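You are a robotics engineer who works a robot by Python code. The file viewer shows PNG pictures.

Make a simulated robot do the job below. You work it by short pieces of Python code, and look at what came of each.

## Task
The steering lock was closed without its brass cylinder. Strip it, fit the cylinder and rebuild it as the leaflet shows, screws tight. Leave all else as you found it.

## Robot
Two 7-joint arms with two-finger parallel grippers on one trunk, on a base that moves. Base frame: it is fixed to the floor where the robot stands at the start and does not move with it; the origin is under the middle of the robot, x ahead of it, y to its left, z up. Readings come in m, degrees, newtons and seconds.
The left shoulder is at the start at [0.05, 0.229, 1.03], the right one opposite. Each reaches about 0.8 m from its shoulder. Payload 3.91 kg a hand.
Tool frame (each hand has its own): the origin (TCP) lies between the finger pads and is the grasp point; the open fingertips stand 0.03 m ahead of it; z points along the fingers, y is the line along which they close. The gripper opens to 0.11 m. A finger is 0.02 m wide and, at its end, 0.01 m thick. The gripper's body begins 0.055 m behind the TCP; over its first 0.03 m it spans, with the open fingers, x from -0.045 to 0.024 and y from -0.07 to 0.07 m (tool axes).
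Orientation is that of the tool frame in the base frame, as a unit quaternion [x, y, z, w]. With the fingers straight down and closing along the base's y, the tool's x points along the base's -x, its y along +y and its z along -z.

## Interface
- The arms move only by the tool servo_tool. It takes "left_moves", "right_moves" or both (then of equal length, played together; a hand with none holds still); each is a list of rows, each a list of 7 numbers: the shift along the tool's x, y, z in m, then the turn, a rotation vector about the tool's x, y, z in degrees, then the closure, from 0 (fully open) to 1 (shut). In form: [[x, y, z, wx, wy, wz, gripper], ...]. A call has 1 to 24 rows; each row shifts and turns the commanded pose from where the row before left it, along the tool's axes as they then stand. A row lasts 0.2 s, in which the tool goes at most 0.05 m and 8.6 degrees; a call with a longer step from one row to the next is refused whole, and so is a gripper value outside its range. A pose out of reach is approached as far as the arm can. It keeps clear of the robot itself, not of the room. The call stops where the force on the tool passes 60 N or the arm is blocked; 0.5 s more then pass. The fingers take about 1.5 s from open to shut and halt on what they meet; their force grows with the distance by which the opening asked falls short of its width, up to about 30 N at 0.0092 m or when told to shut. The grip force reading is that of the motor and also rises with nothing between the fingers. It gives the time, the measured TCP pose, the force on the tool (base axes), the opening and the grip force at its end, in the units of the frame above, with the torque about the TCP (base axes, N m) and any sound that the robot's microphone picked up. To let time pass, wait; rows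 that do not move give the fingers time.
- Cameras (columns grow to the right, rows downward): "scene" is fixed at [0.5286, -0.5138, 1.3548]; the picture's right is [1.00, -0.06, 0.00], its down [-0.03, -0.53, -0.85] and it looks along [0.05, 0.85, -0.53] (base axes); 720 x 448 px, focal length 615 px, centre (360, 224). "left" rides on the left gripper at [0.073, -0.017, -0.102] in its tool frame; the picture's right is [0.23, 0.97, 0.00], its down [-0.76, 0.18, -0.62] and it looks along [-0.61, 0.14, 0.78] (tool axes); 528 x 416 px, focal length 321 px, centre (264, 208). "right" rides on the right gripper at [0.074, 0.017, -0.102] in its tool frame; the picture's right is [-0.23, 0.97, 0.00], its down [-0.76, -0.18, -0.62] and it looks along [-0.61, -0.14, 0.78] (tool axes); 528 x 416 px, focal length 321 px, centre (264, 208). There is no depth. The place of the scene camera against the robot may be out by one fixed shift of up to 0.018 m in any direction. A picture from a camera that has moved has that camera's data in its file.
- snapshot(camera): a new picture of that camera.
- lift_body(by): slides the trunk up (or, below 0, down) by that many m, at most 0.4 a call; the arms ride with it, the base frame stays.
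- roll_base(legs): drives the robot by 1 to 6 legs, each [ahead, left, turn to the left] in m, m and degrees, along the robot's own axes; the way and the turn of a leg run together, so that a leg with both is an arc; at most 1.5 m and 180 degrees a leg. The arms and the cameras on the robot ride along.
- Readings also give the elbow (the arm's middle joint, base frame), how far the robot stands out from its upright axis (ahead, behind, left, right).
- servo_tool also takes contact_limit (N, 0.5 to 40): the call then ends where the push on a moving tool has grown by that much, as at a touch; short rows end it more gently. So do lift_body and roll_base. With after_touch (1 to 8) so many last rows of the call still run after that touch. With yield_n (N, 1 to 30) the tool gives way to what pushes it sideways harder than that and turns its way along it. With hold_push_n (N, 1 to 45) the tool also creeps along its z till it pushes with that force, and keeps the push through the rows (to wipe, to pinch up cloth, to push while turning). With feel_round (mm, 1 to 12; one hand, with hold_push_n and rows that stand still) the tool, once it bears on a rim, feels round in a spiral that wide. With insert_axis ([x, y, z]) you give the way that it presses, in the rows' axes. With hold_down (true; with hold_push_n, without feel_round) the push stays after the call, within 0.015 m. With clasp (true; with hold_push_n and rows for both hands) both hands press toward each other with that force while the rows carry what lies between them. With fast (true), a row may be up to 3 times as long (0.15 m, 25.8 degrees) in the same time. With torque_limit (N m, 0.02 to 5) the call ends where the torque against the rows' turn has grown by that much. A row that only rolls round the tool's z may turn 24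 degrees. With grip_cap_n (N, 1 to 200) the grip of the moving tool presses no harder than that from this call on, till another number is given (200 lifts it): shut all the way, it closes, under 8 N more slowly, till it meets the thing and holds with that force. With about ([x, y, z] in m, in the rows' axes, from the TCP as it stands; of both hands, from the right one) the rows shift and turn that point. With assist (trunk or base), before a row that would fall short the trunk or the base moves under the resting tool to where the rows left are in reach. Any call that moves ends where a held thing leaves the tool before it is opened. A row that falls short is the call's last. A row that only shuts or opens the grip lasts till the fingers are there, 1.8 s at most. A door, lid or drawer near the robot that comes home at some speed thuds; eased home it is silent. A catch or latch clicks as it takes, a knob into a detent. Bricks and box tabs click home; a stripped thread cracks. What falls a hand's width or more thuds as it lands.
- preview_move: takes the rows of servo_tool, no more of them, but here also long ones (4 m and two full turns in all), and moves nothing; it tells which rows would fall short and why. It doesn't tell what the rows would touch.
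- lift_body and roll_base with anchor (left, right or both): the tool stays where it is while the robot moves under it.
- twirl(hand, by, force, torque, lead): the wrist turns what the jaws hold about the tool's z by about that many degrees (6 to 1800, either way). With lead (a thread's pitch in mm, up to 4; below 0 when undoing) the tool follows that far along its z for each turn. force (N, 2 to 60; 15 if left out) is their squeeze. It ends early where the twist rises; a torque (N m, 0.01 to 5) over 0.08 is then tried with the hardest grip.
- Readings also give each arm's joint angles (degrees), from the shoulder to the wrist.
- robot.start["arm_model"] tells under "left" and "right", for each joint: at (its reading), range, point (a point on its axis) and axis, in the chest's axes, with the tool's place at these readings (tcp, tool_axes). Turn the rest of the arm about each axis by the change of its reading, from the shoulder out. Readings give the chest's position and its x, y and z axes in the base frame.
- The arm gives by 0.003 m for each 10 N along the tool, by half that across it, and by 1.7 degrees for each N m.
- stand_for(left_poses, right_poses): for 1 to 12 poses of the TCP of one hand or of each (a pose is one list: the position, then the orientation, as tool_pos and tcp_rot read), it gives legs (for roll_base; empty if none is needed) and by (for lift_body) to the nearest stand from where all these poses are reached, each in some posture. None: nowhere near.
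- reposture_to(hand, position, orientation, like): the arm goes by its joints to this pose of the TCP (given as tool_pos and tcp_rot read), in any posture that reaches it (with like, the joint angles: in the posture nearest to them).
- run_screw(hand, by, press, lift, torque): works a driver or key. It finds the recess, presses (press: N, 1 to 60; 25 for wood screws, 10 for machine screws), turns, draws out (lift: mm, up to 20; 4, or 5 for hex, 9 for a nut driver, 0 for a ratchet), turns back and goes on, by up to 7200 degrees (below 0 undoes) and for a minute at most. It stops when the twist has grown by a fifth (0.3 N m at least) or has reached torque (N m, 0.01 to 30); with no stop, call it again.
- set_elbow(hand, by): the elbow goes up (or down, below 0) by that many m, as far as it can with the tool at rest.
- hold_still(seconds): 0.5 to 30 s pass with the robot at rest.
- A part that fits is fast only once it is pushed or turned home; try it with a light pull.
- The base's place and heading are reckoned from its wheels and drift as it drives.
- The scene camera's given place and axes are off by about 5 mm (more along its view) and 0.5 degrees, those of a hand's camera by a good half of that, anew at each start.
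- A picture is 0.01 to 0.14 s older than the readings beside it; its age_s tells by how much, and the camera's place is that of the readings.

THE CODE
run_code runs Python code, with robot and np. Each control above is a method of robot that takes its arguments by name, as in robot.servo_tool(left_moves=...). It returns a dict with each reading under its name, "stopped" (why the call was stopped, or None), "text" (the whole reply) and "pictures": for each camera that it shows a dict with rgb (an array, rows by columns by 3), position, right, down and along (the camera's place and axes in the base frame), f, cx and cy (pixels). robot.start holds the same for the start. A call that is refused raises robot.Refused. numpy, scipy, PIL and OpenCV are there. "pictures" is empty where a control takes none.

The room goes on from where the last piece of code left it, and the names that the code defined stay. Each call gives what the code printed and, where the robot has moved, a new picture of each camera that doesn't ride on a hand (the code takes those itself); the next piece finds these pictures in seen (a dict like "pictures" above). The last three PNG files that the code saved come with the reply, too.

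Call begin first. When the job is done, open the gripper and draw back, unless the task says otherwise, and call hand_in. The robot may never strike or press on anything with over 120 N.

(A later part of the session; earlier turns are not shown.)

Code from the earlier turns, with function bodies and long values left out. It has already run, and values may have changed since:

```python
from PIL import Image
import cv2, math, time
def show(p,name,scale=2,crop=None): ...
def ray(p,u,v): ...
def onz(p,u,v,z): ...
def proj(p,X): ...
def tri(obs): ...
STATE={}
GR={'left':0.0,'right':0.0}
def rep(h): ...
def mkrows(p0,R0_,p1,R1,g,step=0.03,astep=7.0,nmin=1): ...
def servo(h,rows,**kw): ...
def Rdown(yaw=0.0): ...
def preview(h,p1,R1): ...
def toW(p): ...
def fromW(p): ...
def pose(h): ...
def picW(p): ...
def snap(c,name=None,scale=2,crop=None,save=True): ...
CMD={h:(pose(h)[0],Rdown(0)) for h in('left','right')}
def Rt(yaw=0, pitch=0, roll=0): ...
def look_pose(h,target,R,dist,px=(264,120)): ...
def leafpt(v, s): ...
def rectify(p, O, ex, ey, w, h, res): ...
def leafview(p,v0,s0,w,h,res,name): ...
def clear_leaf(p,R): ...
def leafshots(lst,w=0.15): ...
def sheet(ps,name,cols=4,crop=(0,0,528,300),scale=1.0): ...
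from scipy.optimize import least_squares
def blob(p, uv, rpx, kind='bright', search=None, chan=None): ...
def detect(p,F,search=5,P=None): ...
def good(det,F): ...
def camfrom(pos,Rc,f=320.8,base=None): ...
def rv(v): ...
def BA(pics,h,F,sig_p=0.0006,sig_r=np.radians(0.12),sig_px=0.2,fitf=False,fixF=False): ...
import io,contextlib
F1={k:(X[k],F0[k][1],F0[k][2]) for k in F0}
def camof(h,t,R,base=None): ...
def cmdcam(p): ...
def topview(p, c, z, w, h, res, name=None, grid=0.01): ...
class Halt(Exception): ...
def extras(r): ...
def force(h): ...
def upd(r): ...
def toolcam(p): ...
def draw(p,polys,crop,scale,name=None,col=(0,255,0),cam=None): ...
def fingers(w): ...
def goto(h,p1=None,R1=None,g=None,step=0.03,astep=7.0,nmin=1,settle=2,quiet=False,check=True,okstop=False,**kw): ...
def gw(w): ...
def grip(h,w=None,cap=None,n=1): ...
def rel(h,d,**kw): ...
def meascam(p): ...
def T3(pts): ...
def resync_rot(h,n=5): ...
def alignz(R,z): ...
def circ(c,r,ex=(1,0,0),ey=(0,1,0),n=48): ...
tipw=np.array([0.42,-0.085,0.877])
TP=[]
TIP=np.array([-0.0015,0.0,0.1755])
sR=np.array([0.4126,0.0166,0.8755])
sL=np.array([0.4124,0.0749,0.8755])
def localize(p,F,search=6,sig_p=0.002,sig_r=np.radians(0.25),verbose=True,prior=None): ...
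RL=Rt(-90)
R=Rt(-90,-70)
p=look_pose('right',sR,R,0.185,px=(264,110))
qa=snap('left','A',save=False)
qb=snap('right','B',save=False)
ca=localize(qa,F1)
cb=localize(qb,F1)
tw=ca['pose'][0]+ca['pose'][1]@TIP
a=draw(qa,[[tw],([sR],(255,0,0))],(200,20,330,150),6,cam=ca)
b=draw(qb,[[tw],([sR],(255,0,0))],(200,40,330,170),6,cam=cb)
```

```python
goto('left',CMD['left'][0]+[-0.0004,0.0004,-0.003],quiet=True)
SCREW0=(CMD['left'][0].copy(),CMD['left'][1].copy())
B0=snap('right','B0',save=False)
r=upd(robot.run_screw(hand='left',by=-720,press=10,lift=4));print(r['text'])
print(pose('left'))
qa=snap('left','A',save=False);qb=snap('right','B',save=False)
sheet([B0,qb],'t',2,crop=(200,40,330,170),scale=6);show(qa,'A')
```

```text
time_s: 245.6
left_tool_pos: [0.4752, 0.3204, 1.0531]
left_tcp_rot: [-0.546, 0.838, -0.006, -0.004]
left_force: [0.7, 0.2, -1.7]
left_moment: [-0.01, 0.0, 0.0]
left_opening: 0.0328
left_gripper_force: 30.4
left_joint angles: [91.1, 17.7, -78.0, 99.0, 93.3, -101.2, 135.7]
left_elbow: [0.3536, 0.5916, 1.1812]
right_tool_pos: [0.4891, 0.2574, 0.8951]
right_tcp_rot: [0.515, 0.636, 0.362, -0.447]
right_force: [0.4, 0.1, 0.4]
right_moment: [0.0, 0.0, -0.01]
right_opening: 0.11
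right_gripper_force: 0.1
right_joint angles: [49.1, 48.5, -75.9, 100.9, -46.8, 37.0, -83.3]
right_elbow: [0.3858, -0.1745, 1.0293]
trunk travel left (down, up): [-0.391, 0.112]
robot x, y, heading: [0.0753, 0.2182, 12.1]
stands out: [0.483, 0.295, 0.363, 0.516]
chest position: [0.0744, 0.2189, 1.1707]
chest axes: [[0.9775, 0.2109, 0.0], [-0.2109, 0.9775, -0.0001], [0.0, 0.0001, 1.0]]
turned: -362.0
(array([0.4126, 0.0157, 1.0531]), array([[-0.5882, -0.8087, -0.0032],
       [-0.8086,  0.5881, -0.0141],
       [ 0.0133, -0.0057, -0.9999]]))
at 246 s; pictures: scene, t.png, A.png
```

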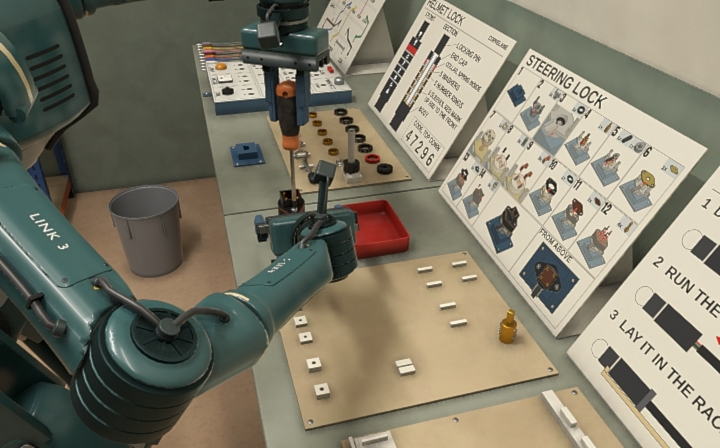

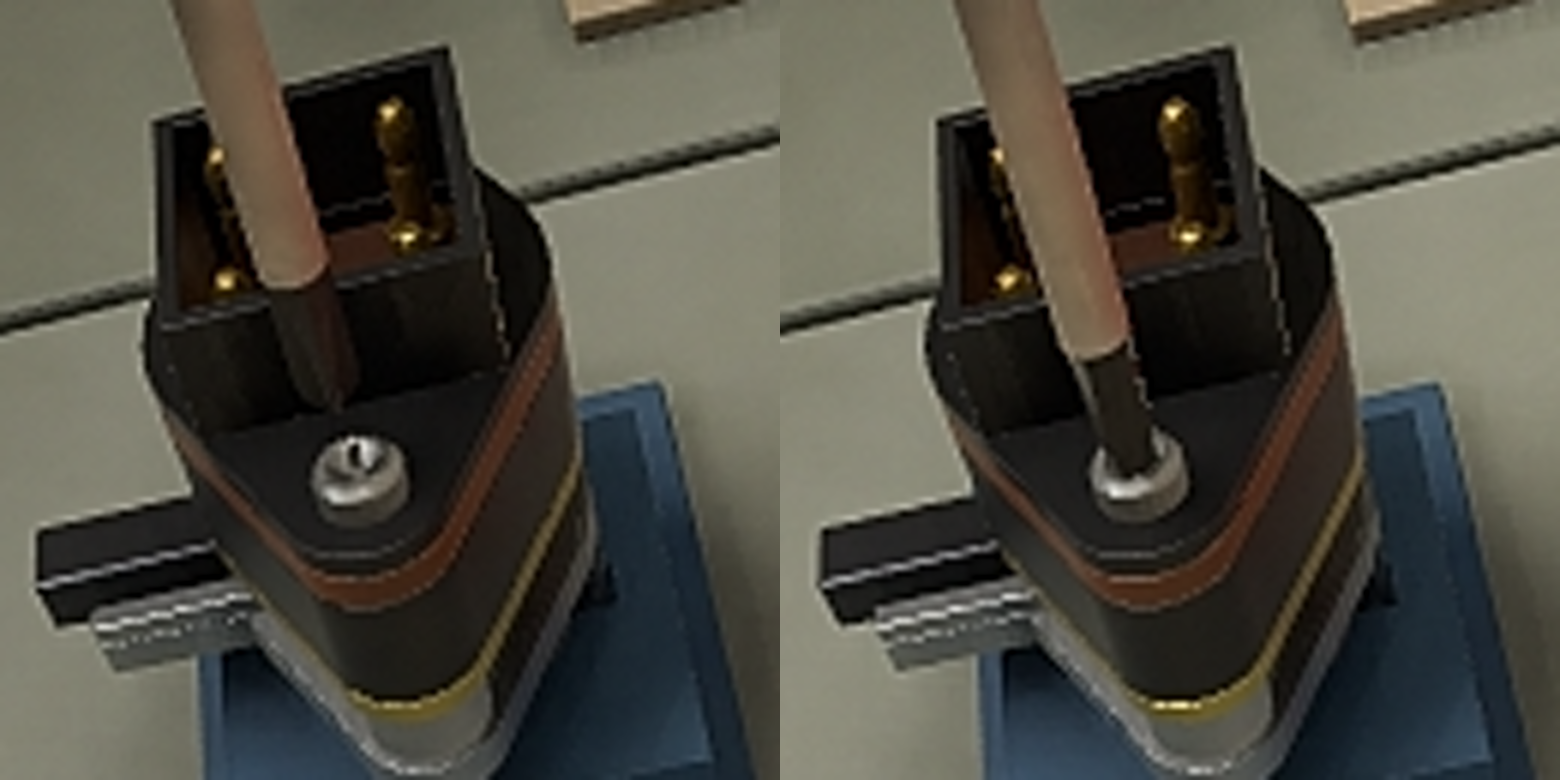

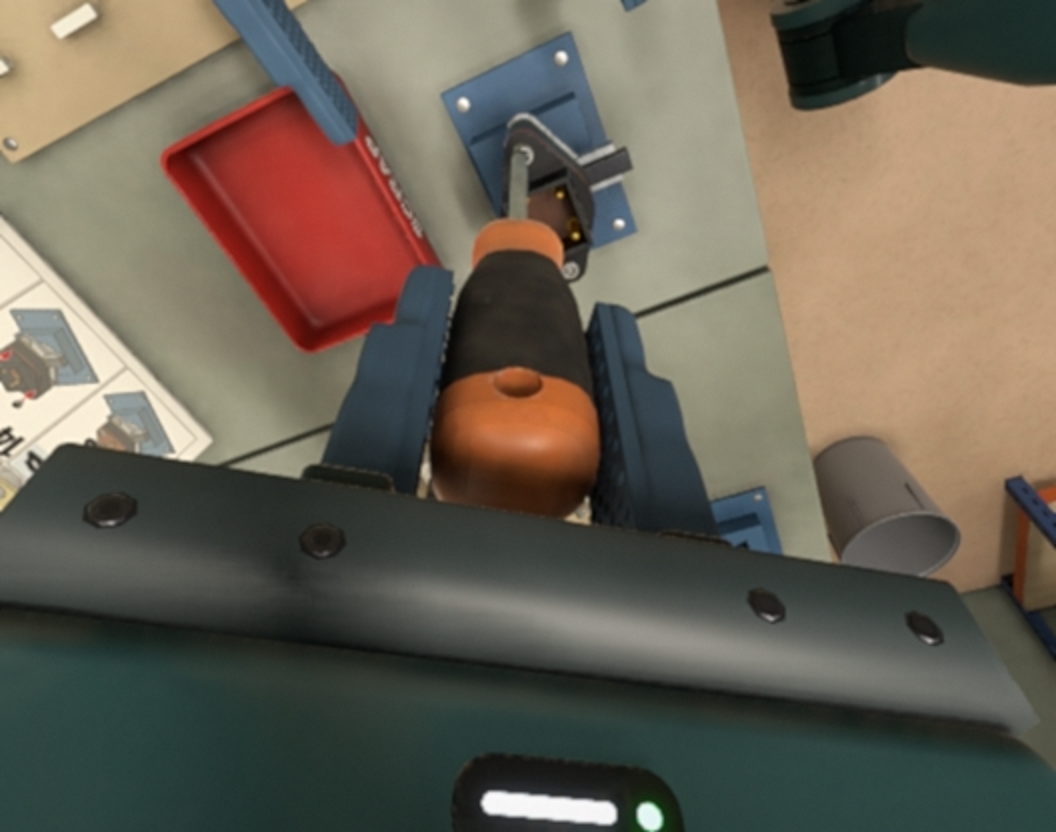

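```python
def screw(by,press=10,lift=4,**kw):
    t0=time.time();s0=STATE['time_s']
    r=upd(robot.run_screw(hand='left',by=by,press=press,lift=lift,**kw))
    p,R=pose('left');CMD['left']=(p,R)
    print('screw',extras(r),r['stopped'],'tip',p+R@TIP,'z',R[:,2].round(3),'F',r['left_force'],'M',r['left_moment'],'open',r['left_opening'],'J7',r['left_joint angles'][6],'sim',round(r['time_s']-s0),'wall',round(time.time()-t0))
    return r
ims=[qb]
for i in range(2):
    screw(-720);ims.append(snap('right','B',save=False))
sheet(ims,'t',3,crop=(225,80,295,150),scale=8)
```

```text
screw ['turned: -293.0', 'stopped: the bit has slid off the head'] the bit has slid off the head tip [0.4084 0.0094 0.8625] z [-0.005  0.018 -1.   ] F [-0.1, 0.5, -0.6] M [0.0, 0.0, 0.0] open 0.0327 J7 -42.9 sim 47 wall 100
screw ['turned: 0.0', 'stopped: the bit has found no recess'] the bit has found no recess tip [0.4098 0.0074 0.8043] z [-0.004  0.002 -1.   ] F [0.4, -0.2, 0.3] M [-0.04, -0.01, -0.03] open 0.0327 J7 -26.8 sim 63 wall 66
at 356 s; pictures: scene, t.png
```

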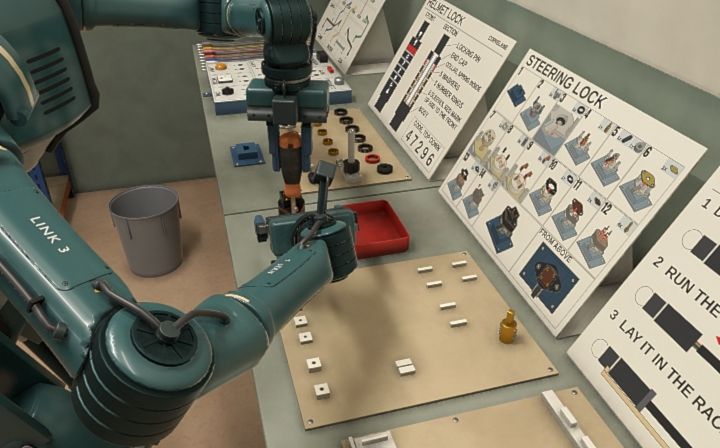

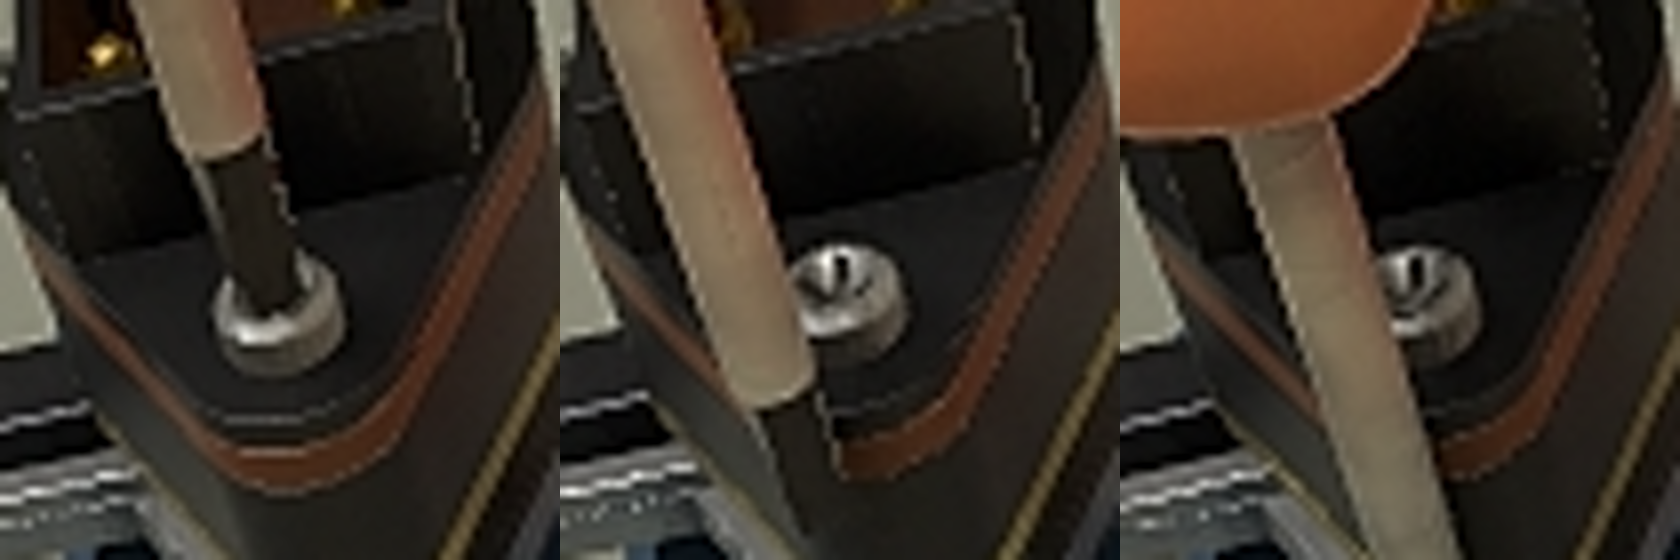

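```python
snap('right','B');snap('left','A')
p,R=pose('left');print(p,R,np.degrees(np.arctan2(-R[1,0],-R[0,0])))
```

```text
[0.4109 0.0083 0.9798] [[ 0.3109  0.9504 -0.0037]
 [ 0.9504 -0.3109  0.0025]
 [ 0.0012 -0.0043 -1.    ]] -108.11504690287963
at 356 s; pictures: B.png, A.png
```

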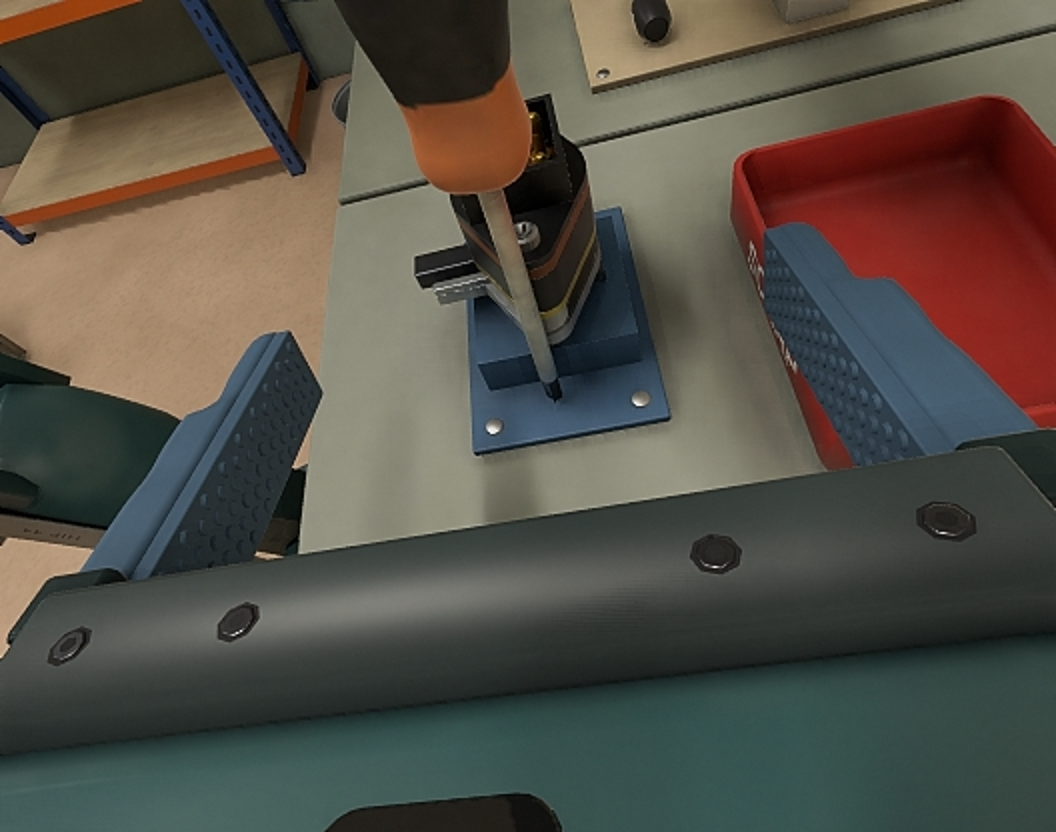

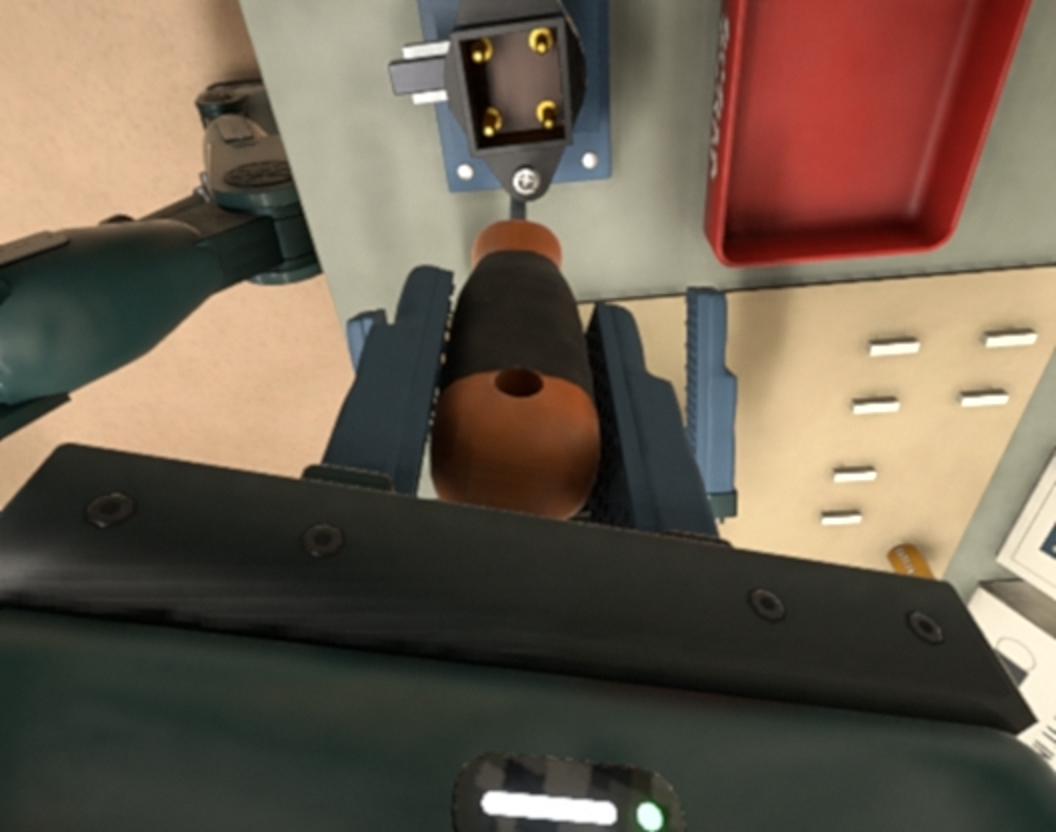

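```python
CMD['left']=pose('left')
rel('left',[0,-0.004,0.003],step=0.002)
rel('left',[0,0,0.095],step=0.015,contact_limit=4)
goto('left',sR+[0,0,0.02]-RL@TIP,RL)
goto('left',sR+[0,0,0.009]-RL@TIP,RL,step=0.005,settle=3)
qa=snap('left','A',save=False);qb=snap('right','B',save=False)
a=draw(qa,[],(200,20,330,150),6);b=draw(qb,[],(200,40,330,170),6)
Image.fromarray(np.hstack([a,b])).save('t.png')
```

```text
left at [0.4116 0.0037 0.9829] err [ 0.6 -0.6  0.1] deg [ 0.16 -0.04 -0.09] F [-0.1 -0.2 -1.2] open 0.0327 gf 30.5 J [81.8, 15.5, -79.5, 98.7, 83.7, -99.7, -26.3] 
left at [0.4112 0.0049 1.0774] err [ 0.3  0.6 -0.4] deg [ 0.1   0.06 -0.  ] F [ 0.3  0.7 -0.4] open 0.0327 gf 29.9 J [96.9, 14.9, -79.7, 95.4, 98.3, -101.7, -26.3] 
left at [0.4126 0.0176 1.0711] err [ 0.  -0.5  0.1] deg [ 0.16 -0.02 -0.18] F [-0.2 -0.1 -0.8] open 0.0327 gf 30.1 J [96.3, 17.7, -80.3, 97.8, 97.8, -100.8, -8.8] 
left at [0.4118 0.0177 1.0599] err [-0.8 -0.4 -0.1] deg [ 0.16 -0.02 -0.18] F [ 0.2  0.1 -1.3] open 0.0327 gf 29.7 J [95.2, 17.9, -81.0, 98.4, 96.7, -99.9, -8.8]
at 364 s; pictures: scene, t.png
```

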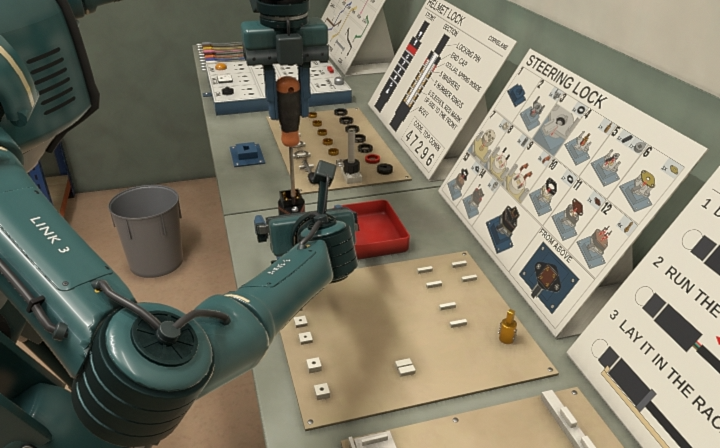

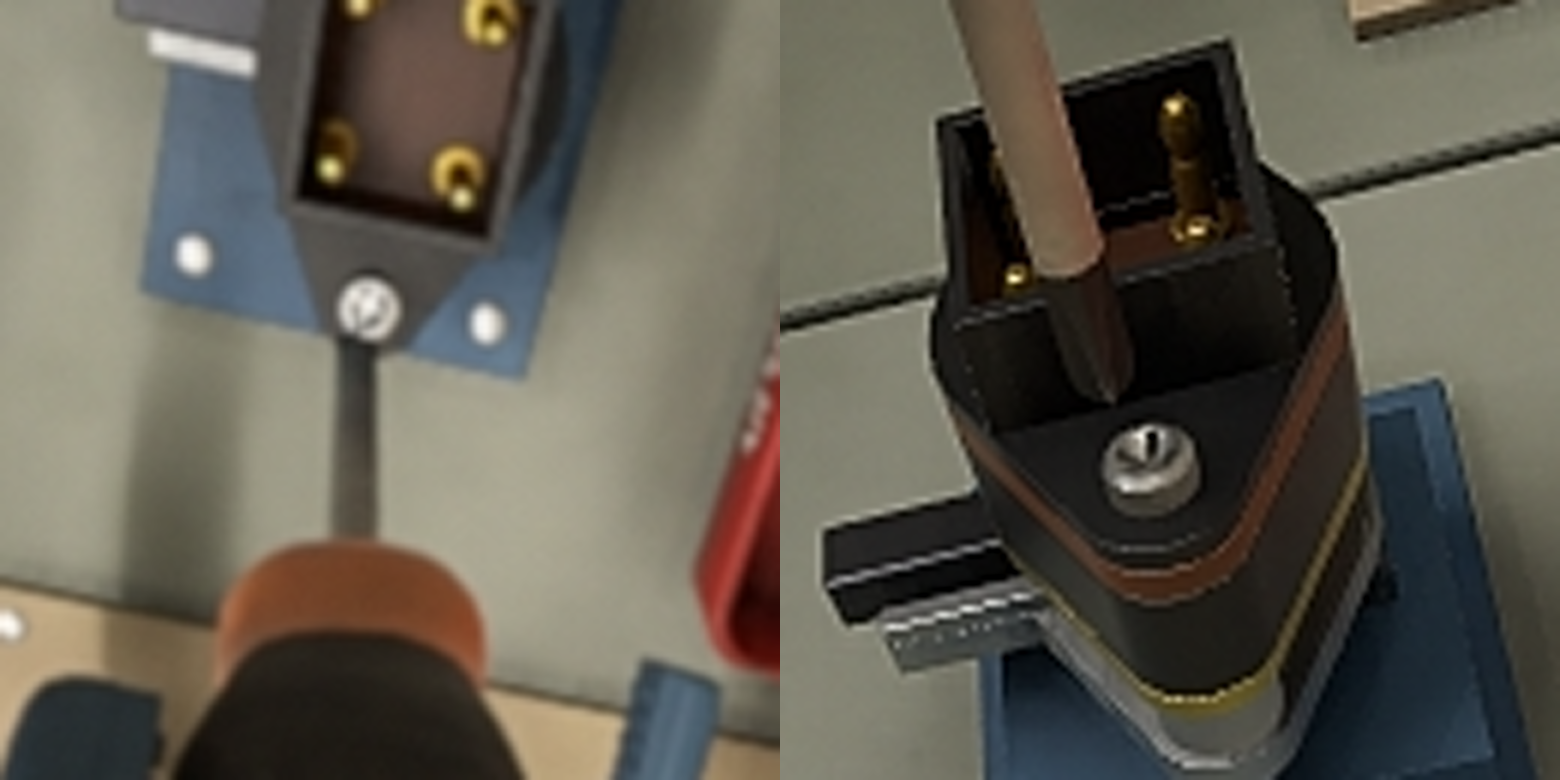

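```python
def center_on_screw(S,hover=0.013,yaw=None,tol=0.0003):
    # S: estimate of the head's top centre; returns the new estimate in the left command frame
    R=CMD['left'][1] if yaw is None else Rt(yaw)
    goto('left',S+[0,0,hover]-R@TIP,R,quiet=True,settle=3,astep=8.5)
    q=snap('left','A',save=False);c=cmdcam(q)
    Sc=S-[0,0,0.0013];w=(Sc-c['position'])@c['along']
    b=blob(q,proj(c,Sc),0.0042*320.8/w,'screw',5)
    if b is None: raise Halt('no head seen')
    Sn=onz(c,*b[0],Sc[2])+[0,0,0.0013]
    print('head',Sn,'shift',((Sn-S)*1e3).round(2),'area',round(b[1]/(np.pi*(0.004*320.8/w)**2),2))
    return Sn
def roll_rows(deg,step=24):
    n=int(np.ceil(abs(deg)/step));return [[0,0,0,0,0,deg/n,GR['left']]]*n
def tipz(): p,R=pose('left');return p+R@TIP
S=sR+[0,0,0.001]
S=center_on_screw(S)
S=center_on_screw(S)
goto('left',S+[0,0,0.002]-RL@TIP,RL,step=0.005,quiet=True)
ims=[snap('right','B',save=False)]
r=goto('left',S+[0,0,-0.005]-RL@TIP,RL,step=0.001,contact_limit=2.5,okstop=True,settle=0)
print(tipz());ims.append(snap('right','B',save=False))
sheet(ims,'t',2,crop=(225,80,295,150),scale=8)
```

```text
head [0.4135 0.0175 0.8765] shift [0.88 0.88 0.  ] area 1.22
head [0.4142 0.0173 0.8765] shift [ 0.75 -0.16  0.  ] area 1.19
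left at [0.4136 0.0175 1.0509] err [-0.6 -1.3  3.9] deg [ 0.32 -0.03 -0.18] F [-0.2  1.3  0.1] open 0.0327 gf 30.1 J [94.2, 18.1, -81.6, 98.6, 95.5, -99.3, -9.0] ['stopped in row 7 (left hand): the force on the tool changed ']
[0.4137 0.017  0.8754]
at 368 s; pictures: scene, t.png
```

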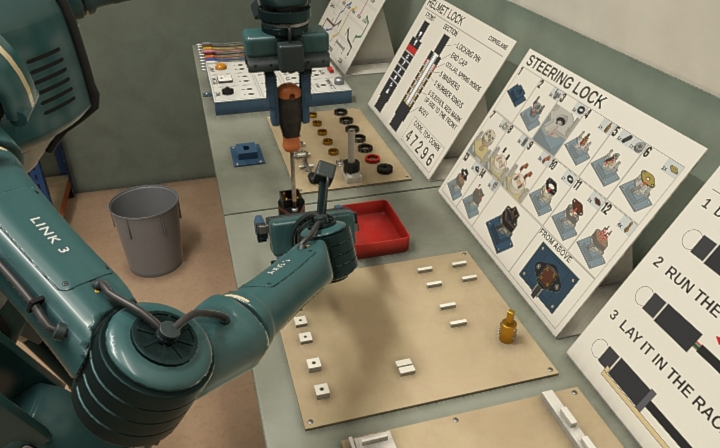

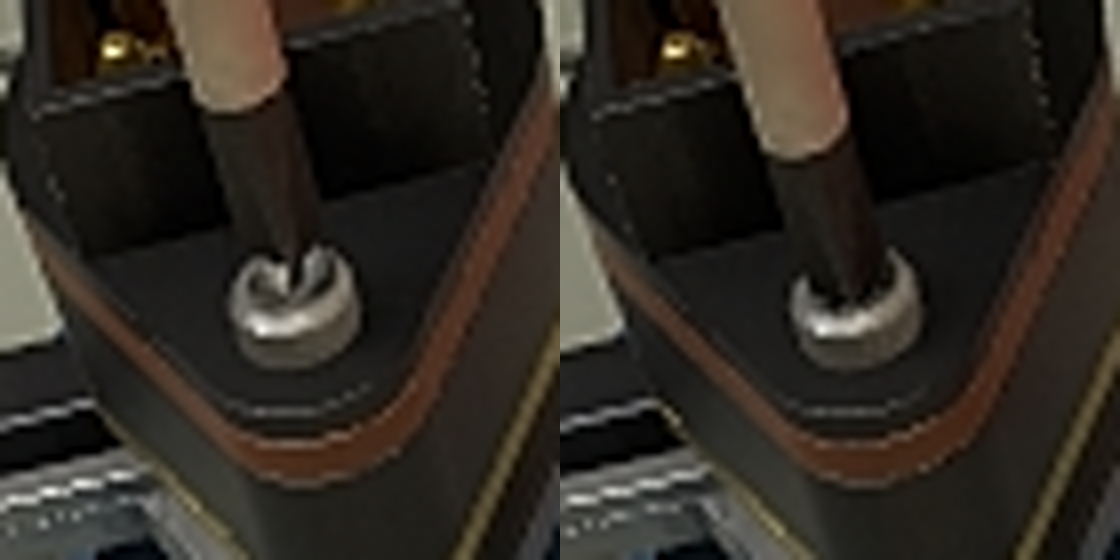

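```python
def yawof(R): return np.degrees(np.arctan2(-R[1,0],-R[0,0]))
t0=time.time()
r=servo('left',[[0,0,0,0,0,0,1.0]]*2+roll_rows(-145,12)+[[0,0,0,0,0,0,1.0]]*2,hold_push_n=5,about=list(TIP))
print(r['text']);print(tipz(),yawof(pose('left')[1]),time.time()-t0)
ims.append(snap('right','B',save=False))
sheet(ims,'t',3,crop=(225,80,295,150),scale=8)
```

```text
time_s: 371.9
left_tool_pos: [0.4743, 0.3202, 1.0493]
left_tcp_rot: [-0.553, 0.833, -0.001, -0.002]
left_force: [-0.3, 0.2, 4.7]
left_mean force: [-0.22, -0.64, 5.09]
left_moment: [0.02, -0.01, -0.03]
left_opening: 0.0327
left_gripper_force: 30.1
left_joint angles: [94.9, 18.1, -82.6, 98.7, 96.2, -97.9, 136.4]
left_elbow: [0.3515, 0.5913, 1.1987]
right_tool_pos: [0.4886, 0.2573, 0.895]
right_tcp_rot: [0.515, 0.636, 0.362, -0.447]
right_force: [-0.1, -0.2, 0.6]
right_mean force: [-0.27, -0.03, 0.37]
right_moment: [0.02, -0.03, 0.0]
right_opening: 0.11
right_gripper_force: 0.1
right_joint angles: [49.5, 48.8, -75.9, 101.4, -46.9, 36.9, -82.7]
right_elbow: [0.3839, -0.1729, 1.0279]
left joints allow a turn about the tool's z of: [300.0, -30.0]
trunk travel left (down, up): [-0.387, 0.116]
robot x, y, heading: [0.0753, 0.2183, 12.1]
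stands out: [0.483, 0.295, 0.362, 0.517]
chest position: [0.0746, 0.2189, 1.1672]
chest axes: [[0.9775, 0.211, 0.0004], [-0.211, 0.9775, -0.0001], [-0.0004, 0.0001, 1.0]]
[0.412  0.0163 0.8738] 54.95769691036277 11.595219373703003
at 372 s; pictures: scene, t.png
```

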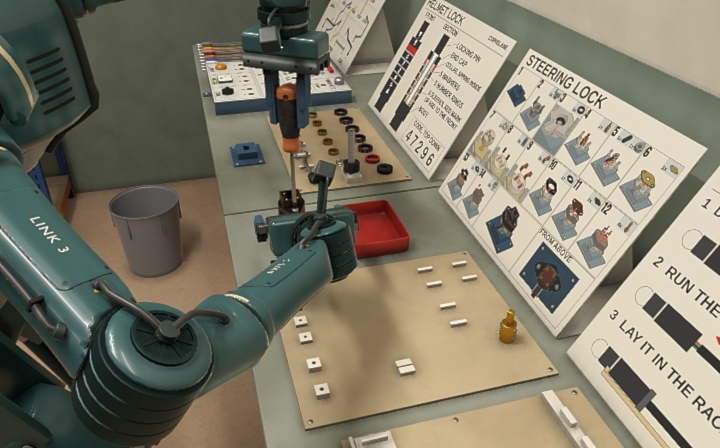

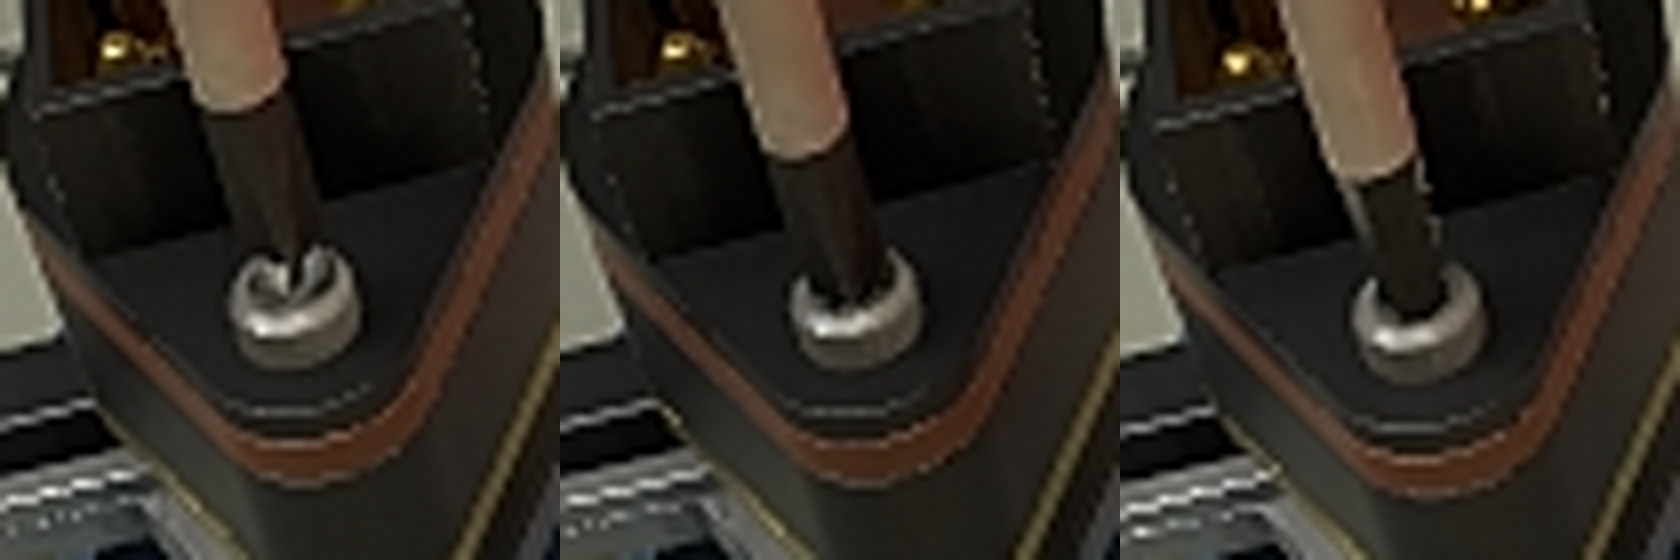

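```python
Z7=[0,0,0,0,0,0,1.0]
def sync_after_push(S,yaw):
    R=Rt(yaw);p=S-R@TIP;F=force('left')[2]+0.8
    p[2]=pose('left')[0][2]-0.0003*max(F,0);CMD['left']=(p,R)
def stroke(S,y0,y1,push=5,torque=None,step=15):
    # lift, roll to y0, seat, roll to y1
    ya=yawof(CMD['left'][1]) if 'YAW' not in STATE else STATE['YAW']
    p,R=CMD['left'];zt=(p+R@TIP)[2]
    up=max(0.0,S[2]+0.003-zt)
    tp=p+R@TIP;d=R.T@np.array([S[0]-tp[0],S[1]-tp[1],0])
    rows=[[0,0,-up/2,0,0,0,1.0]]*2+[Z7]+[[float(d[0]),float(d[1]),0,0,0,0,1.0]]+(roll_rows(ya-y0,22) if abs(ya-y0)>0.01 else [])+[Z7]
    r=servo('left',rows,about=list(TIP))
    if r['stopped'] or extras(r): print(extras(r));raise Halt('roll back')
    R=Rt(y0);CMD['left']=(np.array([S[0],S[1],zt+up])-R@TIP,R);STATE['YAW']=y0
    with contextlib.redirect_stdout(io.StringIO()):
        r=goto('left',S+[0,0,-0.0055]-R@TIP,R,step=0.0015,contact_limit=2.5,okstop=True,settle=0)
    if not r['stopped']: raise Halt('no touch')
    z0=tipz()[2]
    kw={} if torque is None else dict(torque_limit=torque)
    r=servo('left',[Z7]*2+roll_rows(y0-y1,step)+[Z7]*2,hold_push_n=push,about=list(TIP),**kw)
    ym=yawof(pose('left')[1]);ym=y1+(ym-y1+180)%360-180
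    if r['stopped']:
        y1=min([ym-360,ym,ym+360],key=lambda a:abs(a-(y0+y1)/2))
    STATE['YAW']=y1;sync_after_push(S,y1)
    print('stroke: touch z %.4f'%z0,'end tip',tipz(),'yaw %.1f'%ym,'F',force('left').round(1),'M',r['left_moment'],'J7',r['left_joint angles'][6],extras(r) or '')
    if np.linalg.norm((tipz()-S)[:2])>0.004: raise Halt('tip off')
    return r
STATE['YAW']=55.0;sync_after_push(S,55)
S=np.array([0.4136,0.0172,0.8768])
ims=ims[-1:]
for i in range(2):
    t0=time.time();stroke(S,-215,55);ims.append(snap('right','B',save=False));S[2]+=0.0005;print(time.time()-t0)
sheet(ims,'t',3,crop=(225,80,295,150),scale=8)
```

```text
stroke: touch z 0.8736 end tip [0.4123 0.0157 0.8739] yaw 54.8 F [ 0.1 -0.1  4.4] M [0.0, 0.02, -0.02] J7 136.3 
22.31424617767334
stroke: touch z 0.8743 end tip [0.414  0.0164 0.8748] yaw 54.8 F [ 0.1 -0.2  4.4] M [-0.03, -0.03, -0.01] J7 136.5 
22.407865285873413
at 393 s; pictures: scene, t.png
```

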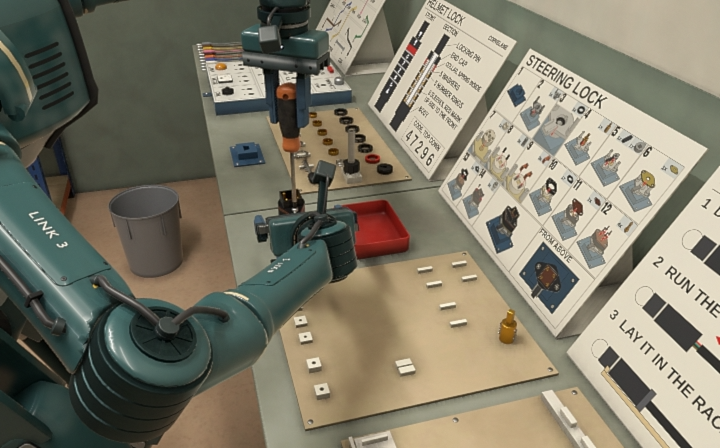

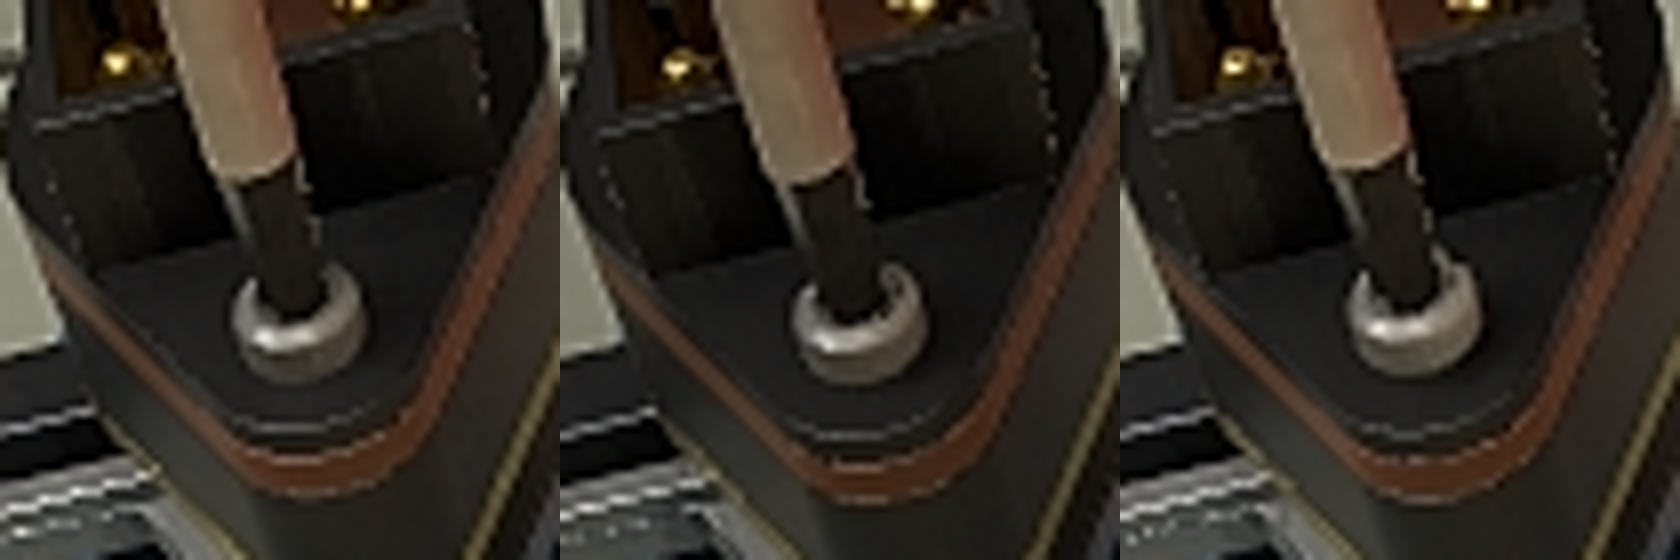

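```python
ims=ims[-1:]
for i in range(3):
    stroke(S,-215,55,push=4);ims.append(snap('right','B',save=False));S[2]+=0.0005
sheet(ims,'t',4,crop=(232,80,292,150),scale=8)
```

```text
stroke: touch z 0.8763 end tip [0.4134 0.0163 0.8757] yaw 55.2 F [0.  0.3 3.9] M [0.06, -0.07, -0.01] J7 137.2 
stroke: touch z 0.8759 end tip [0.4129 0.0172 0.8754] yaw 55.0 F [0.  0.1 3.4] M [0.04, -0.02, -0.01] J7 136.7 
stroke: touch z 0.8774 end tip [0.4128 0.0165 0.8773] yaw 55.1 F [0.4 0.  3.2] M [0.06, -0.09, -0.02] J7 137.2
at 424 s; pictures: scene, t.png
```

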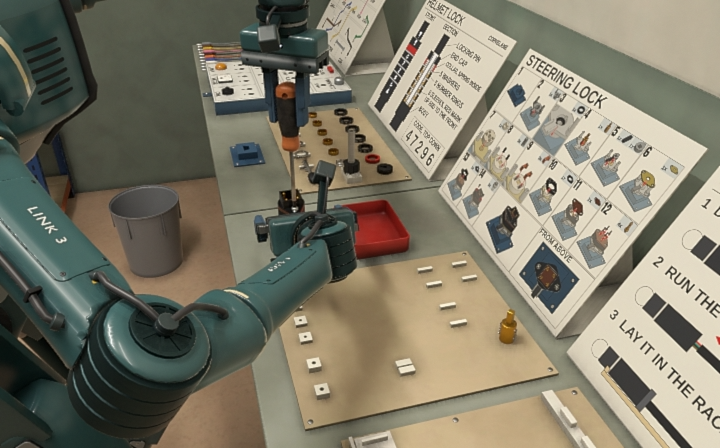

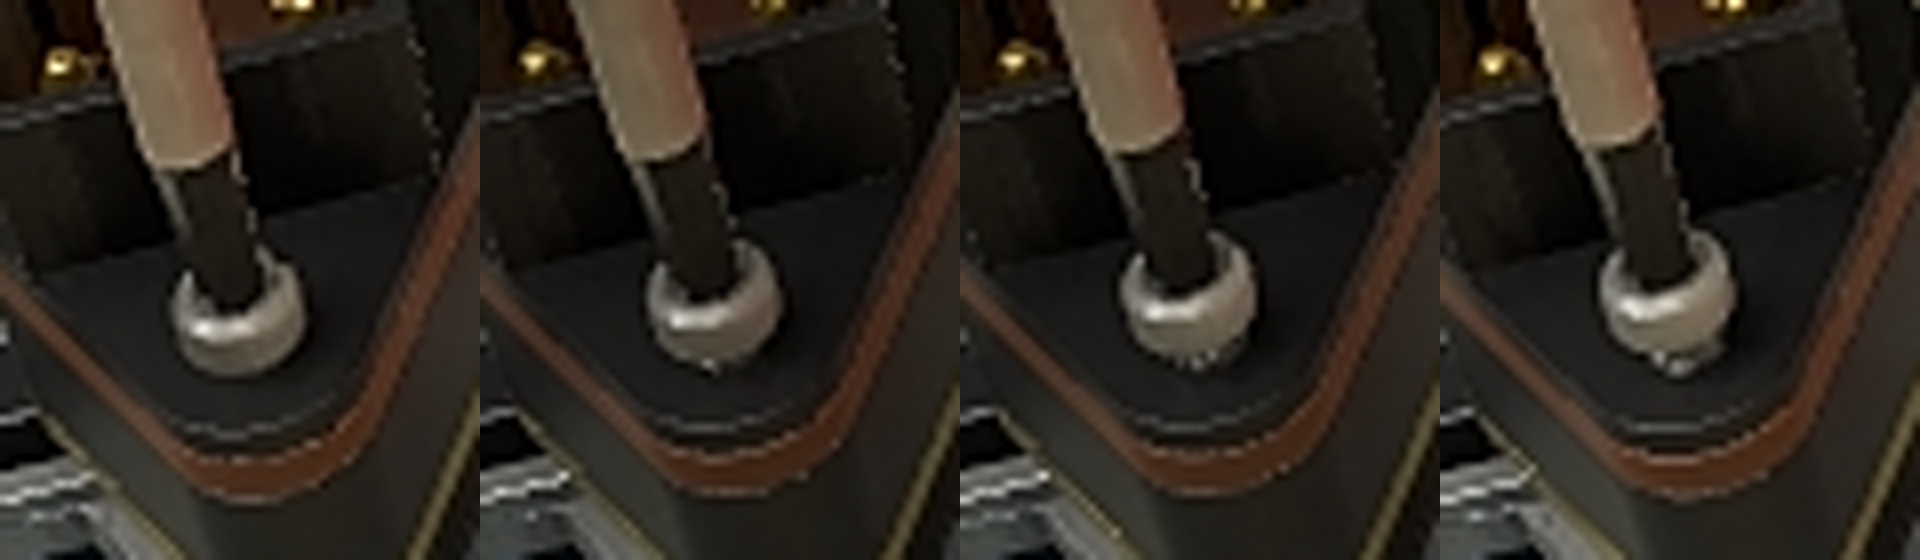

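```python
ims=ims[-1:]
S[2]=0.8800
for i in range(2):
    stroke(S,-215,55,push=3);ims.append(snap('right','B',save=False));S[2]+=0.0004
sheet(ims,'t',3,crop=(232,80,292,150),scale=8)
```

```text
stroke: touch z 0.8765 end tip [0.412  0.0166 0.8771] yaw 54.7 F [-0.1  0.   1.4] M [0.01, 0.02, 0.03] J7 136.7 
stroke: touch z 0.8769 end tip [0.4118 0.0171 0.8754] yaw 54.8 F [ 0.  -0.1  2.3] M [-0.01, -0.04, 0.02] J7 137.2
at 445 s; pictures: scene, t.png
```

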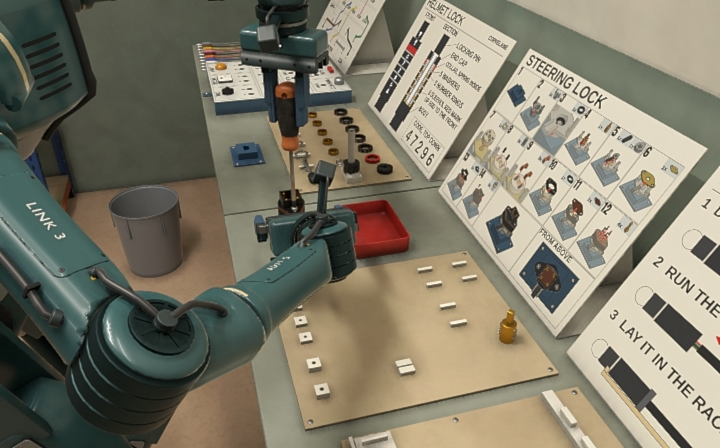

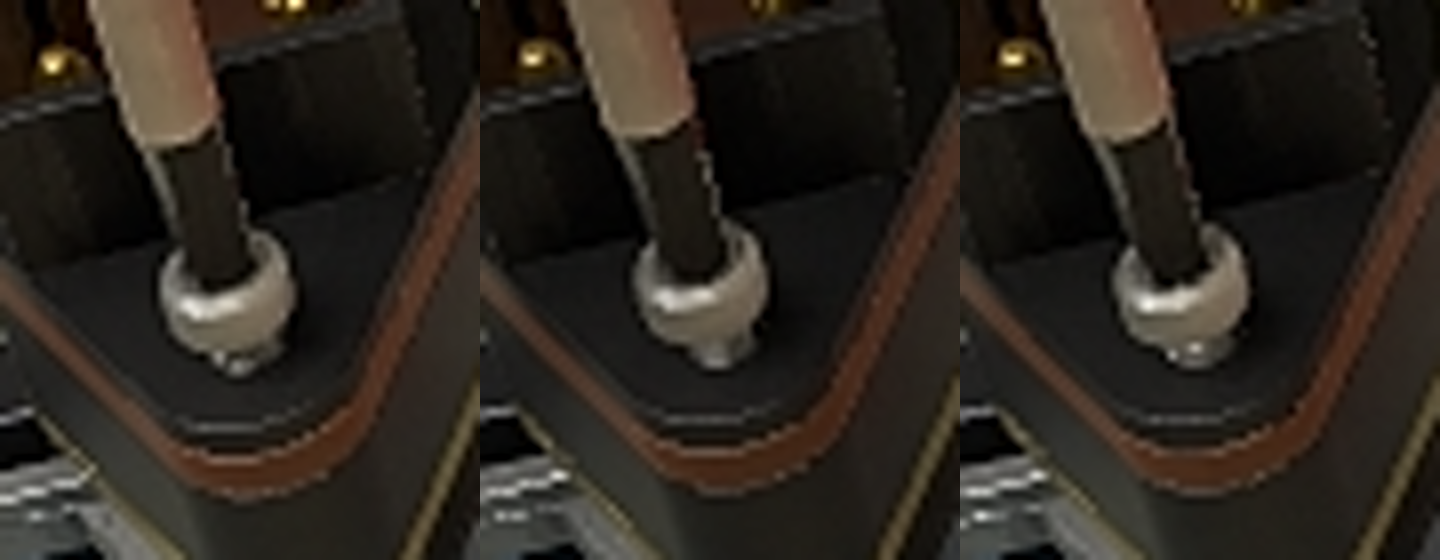

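```python
rel('left',[0,0,0.006],step=0.002,quiet=True)
rel('left',[0,0,0.022],step=0.01,quiet=True)
qb0=snap('right','B',save=False)
def rollto(yaw):
    r=servo('left',roll_rows(STATE['YAW']-yaw,22)+[Z7],about=list(TIP))
    if r['stopped'] or extras(r): print(extras(r));raise Halt('roll')
    p,R=CMD['left'];CMD['left']=(p+R@TIP-Rt(yaw)@TIP,Rt(yaw));STATE['YAW']=yaw
rollto(-90)
goto('left',np.array([sL[0],sL[1],0.905])-RL@TIP,RL)
R=Rt(-100,-55);p=look_pose('right',sL,R,0.205,px=(264,90));print(p)
goto('right',p,R,settle=3)
S=center_on_screw(sL.copy())
S=center_on_screw(S)
qa=snap('left','A',save=False);qb=snap('right','B',save=False)
a=draw(qa,[],(200,10,330,140),5);b=draw(qb,[],(200,30,330,160),5);c=draw(qb0,[],(200,40,330,170),5)
Image.fromarray(np.hstack([a,b,c])).save('t.png')
```

```text
left at [0.4098 0.0747 1.0822] err [-2.6 -1.7  1.7] deg [ 0.23 -0.11  0.14] F [-0.1  0.8 -0.4] open 0.0324 gf 30.3 J [97.6, 28.3, -80.9, 104.8, 99.7, -100.7, -11.9] 
[ 0.3974 -0.0046  0.9196]
right at [ 0.3968 -0.0019  0.9225] err [-0.7  2.8  2.9] deg [ 0.14 -0.13 -0.43] F [-0.1 -0.1  0.2] open 0.11 gf 0.1 J [82.8, 42.8, -110.0, 115.8, -97.6, 15.4, -10.2] 
head [0.4131 0.0755 0.8755] shift [0.66 0.61 0.  ] area 1.18
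head [0.4128 0.0765 0.8755] shift [-0.27  0.96  0.  ] area 1.19
at 454 s; pictures: scene, t.png
```

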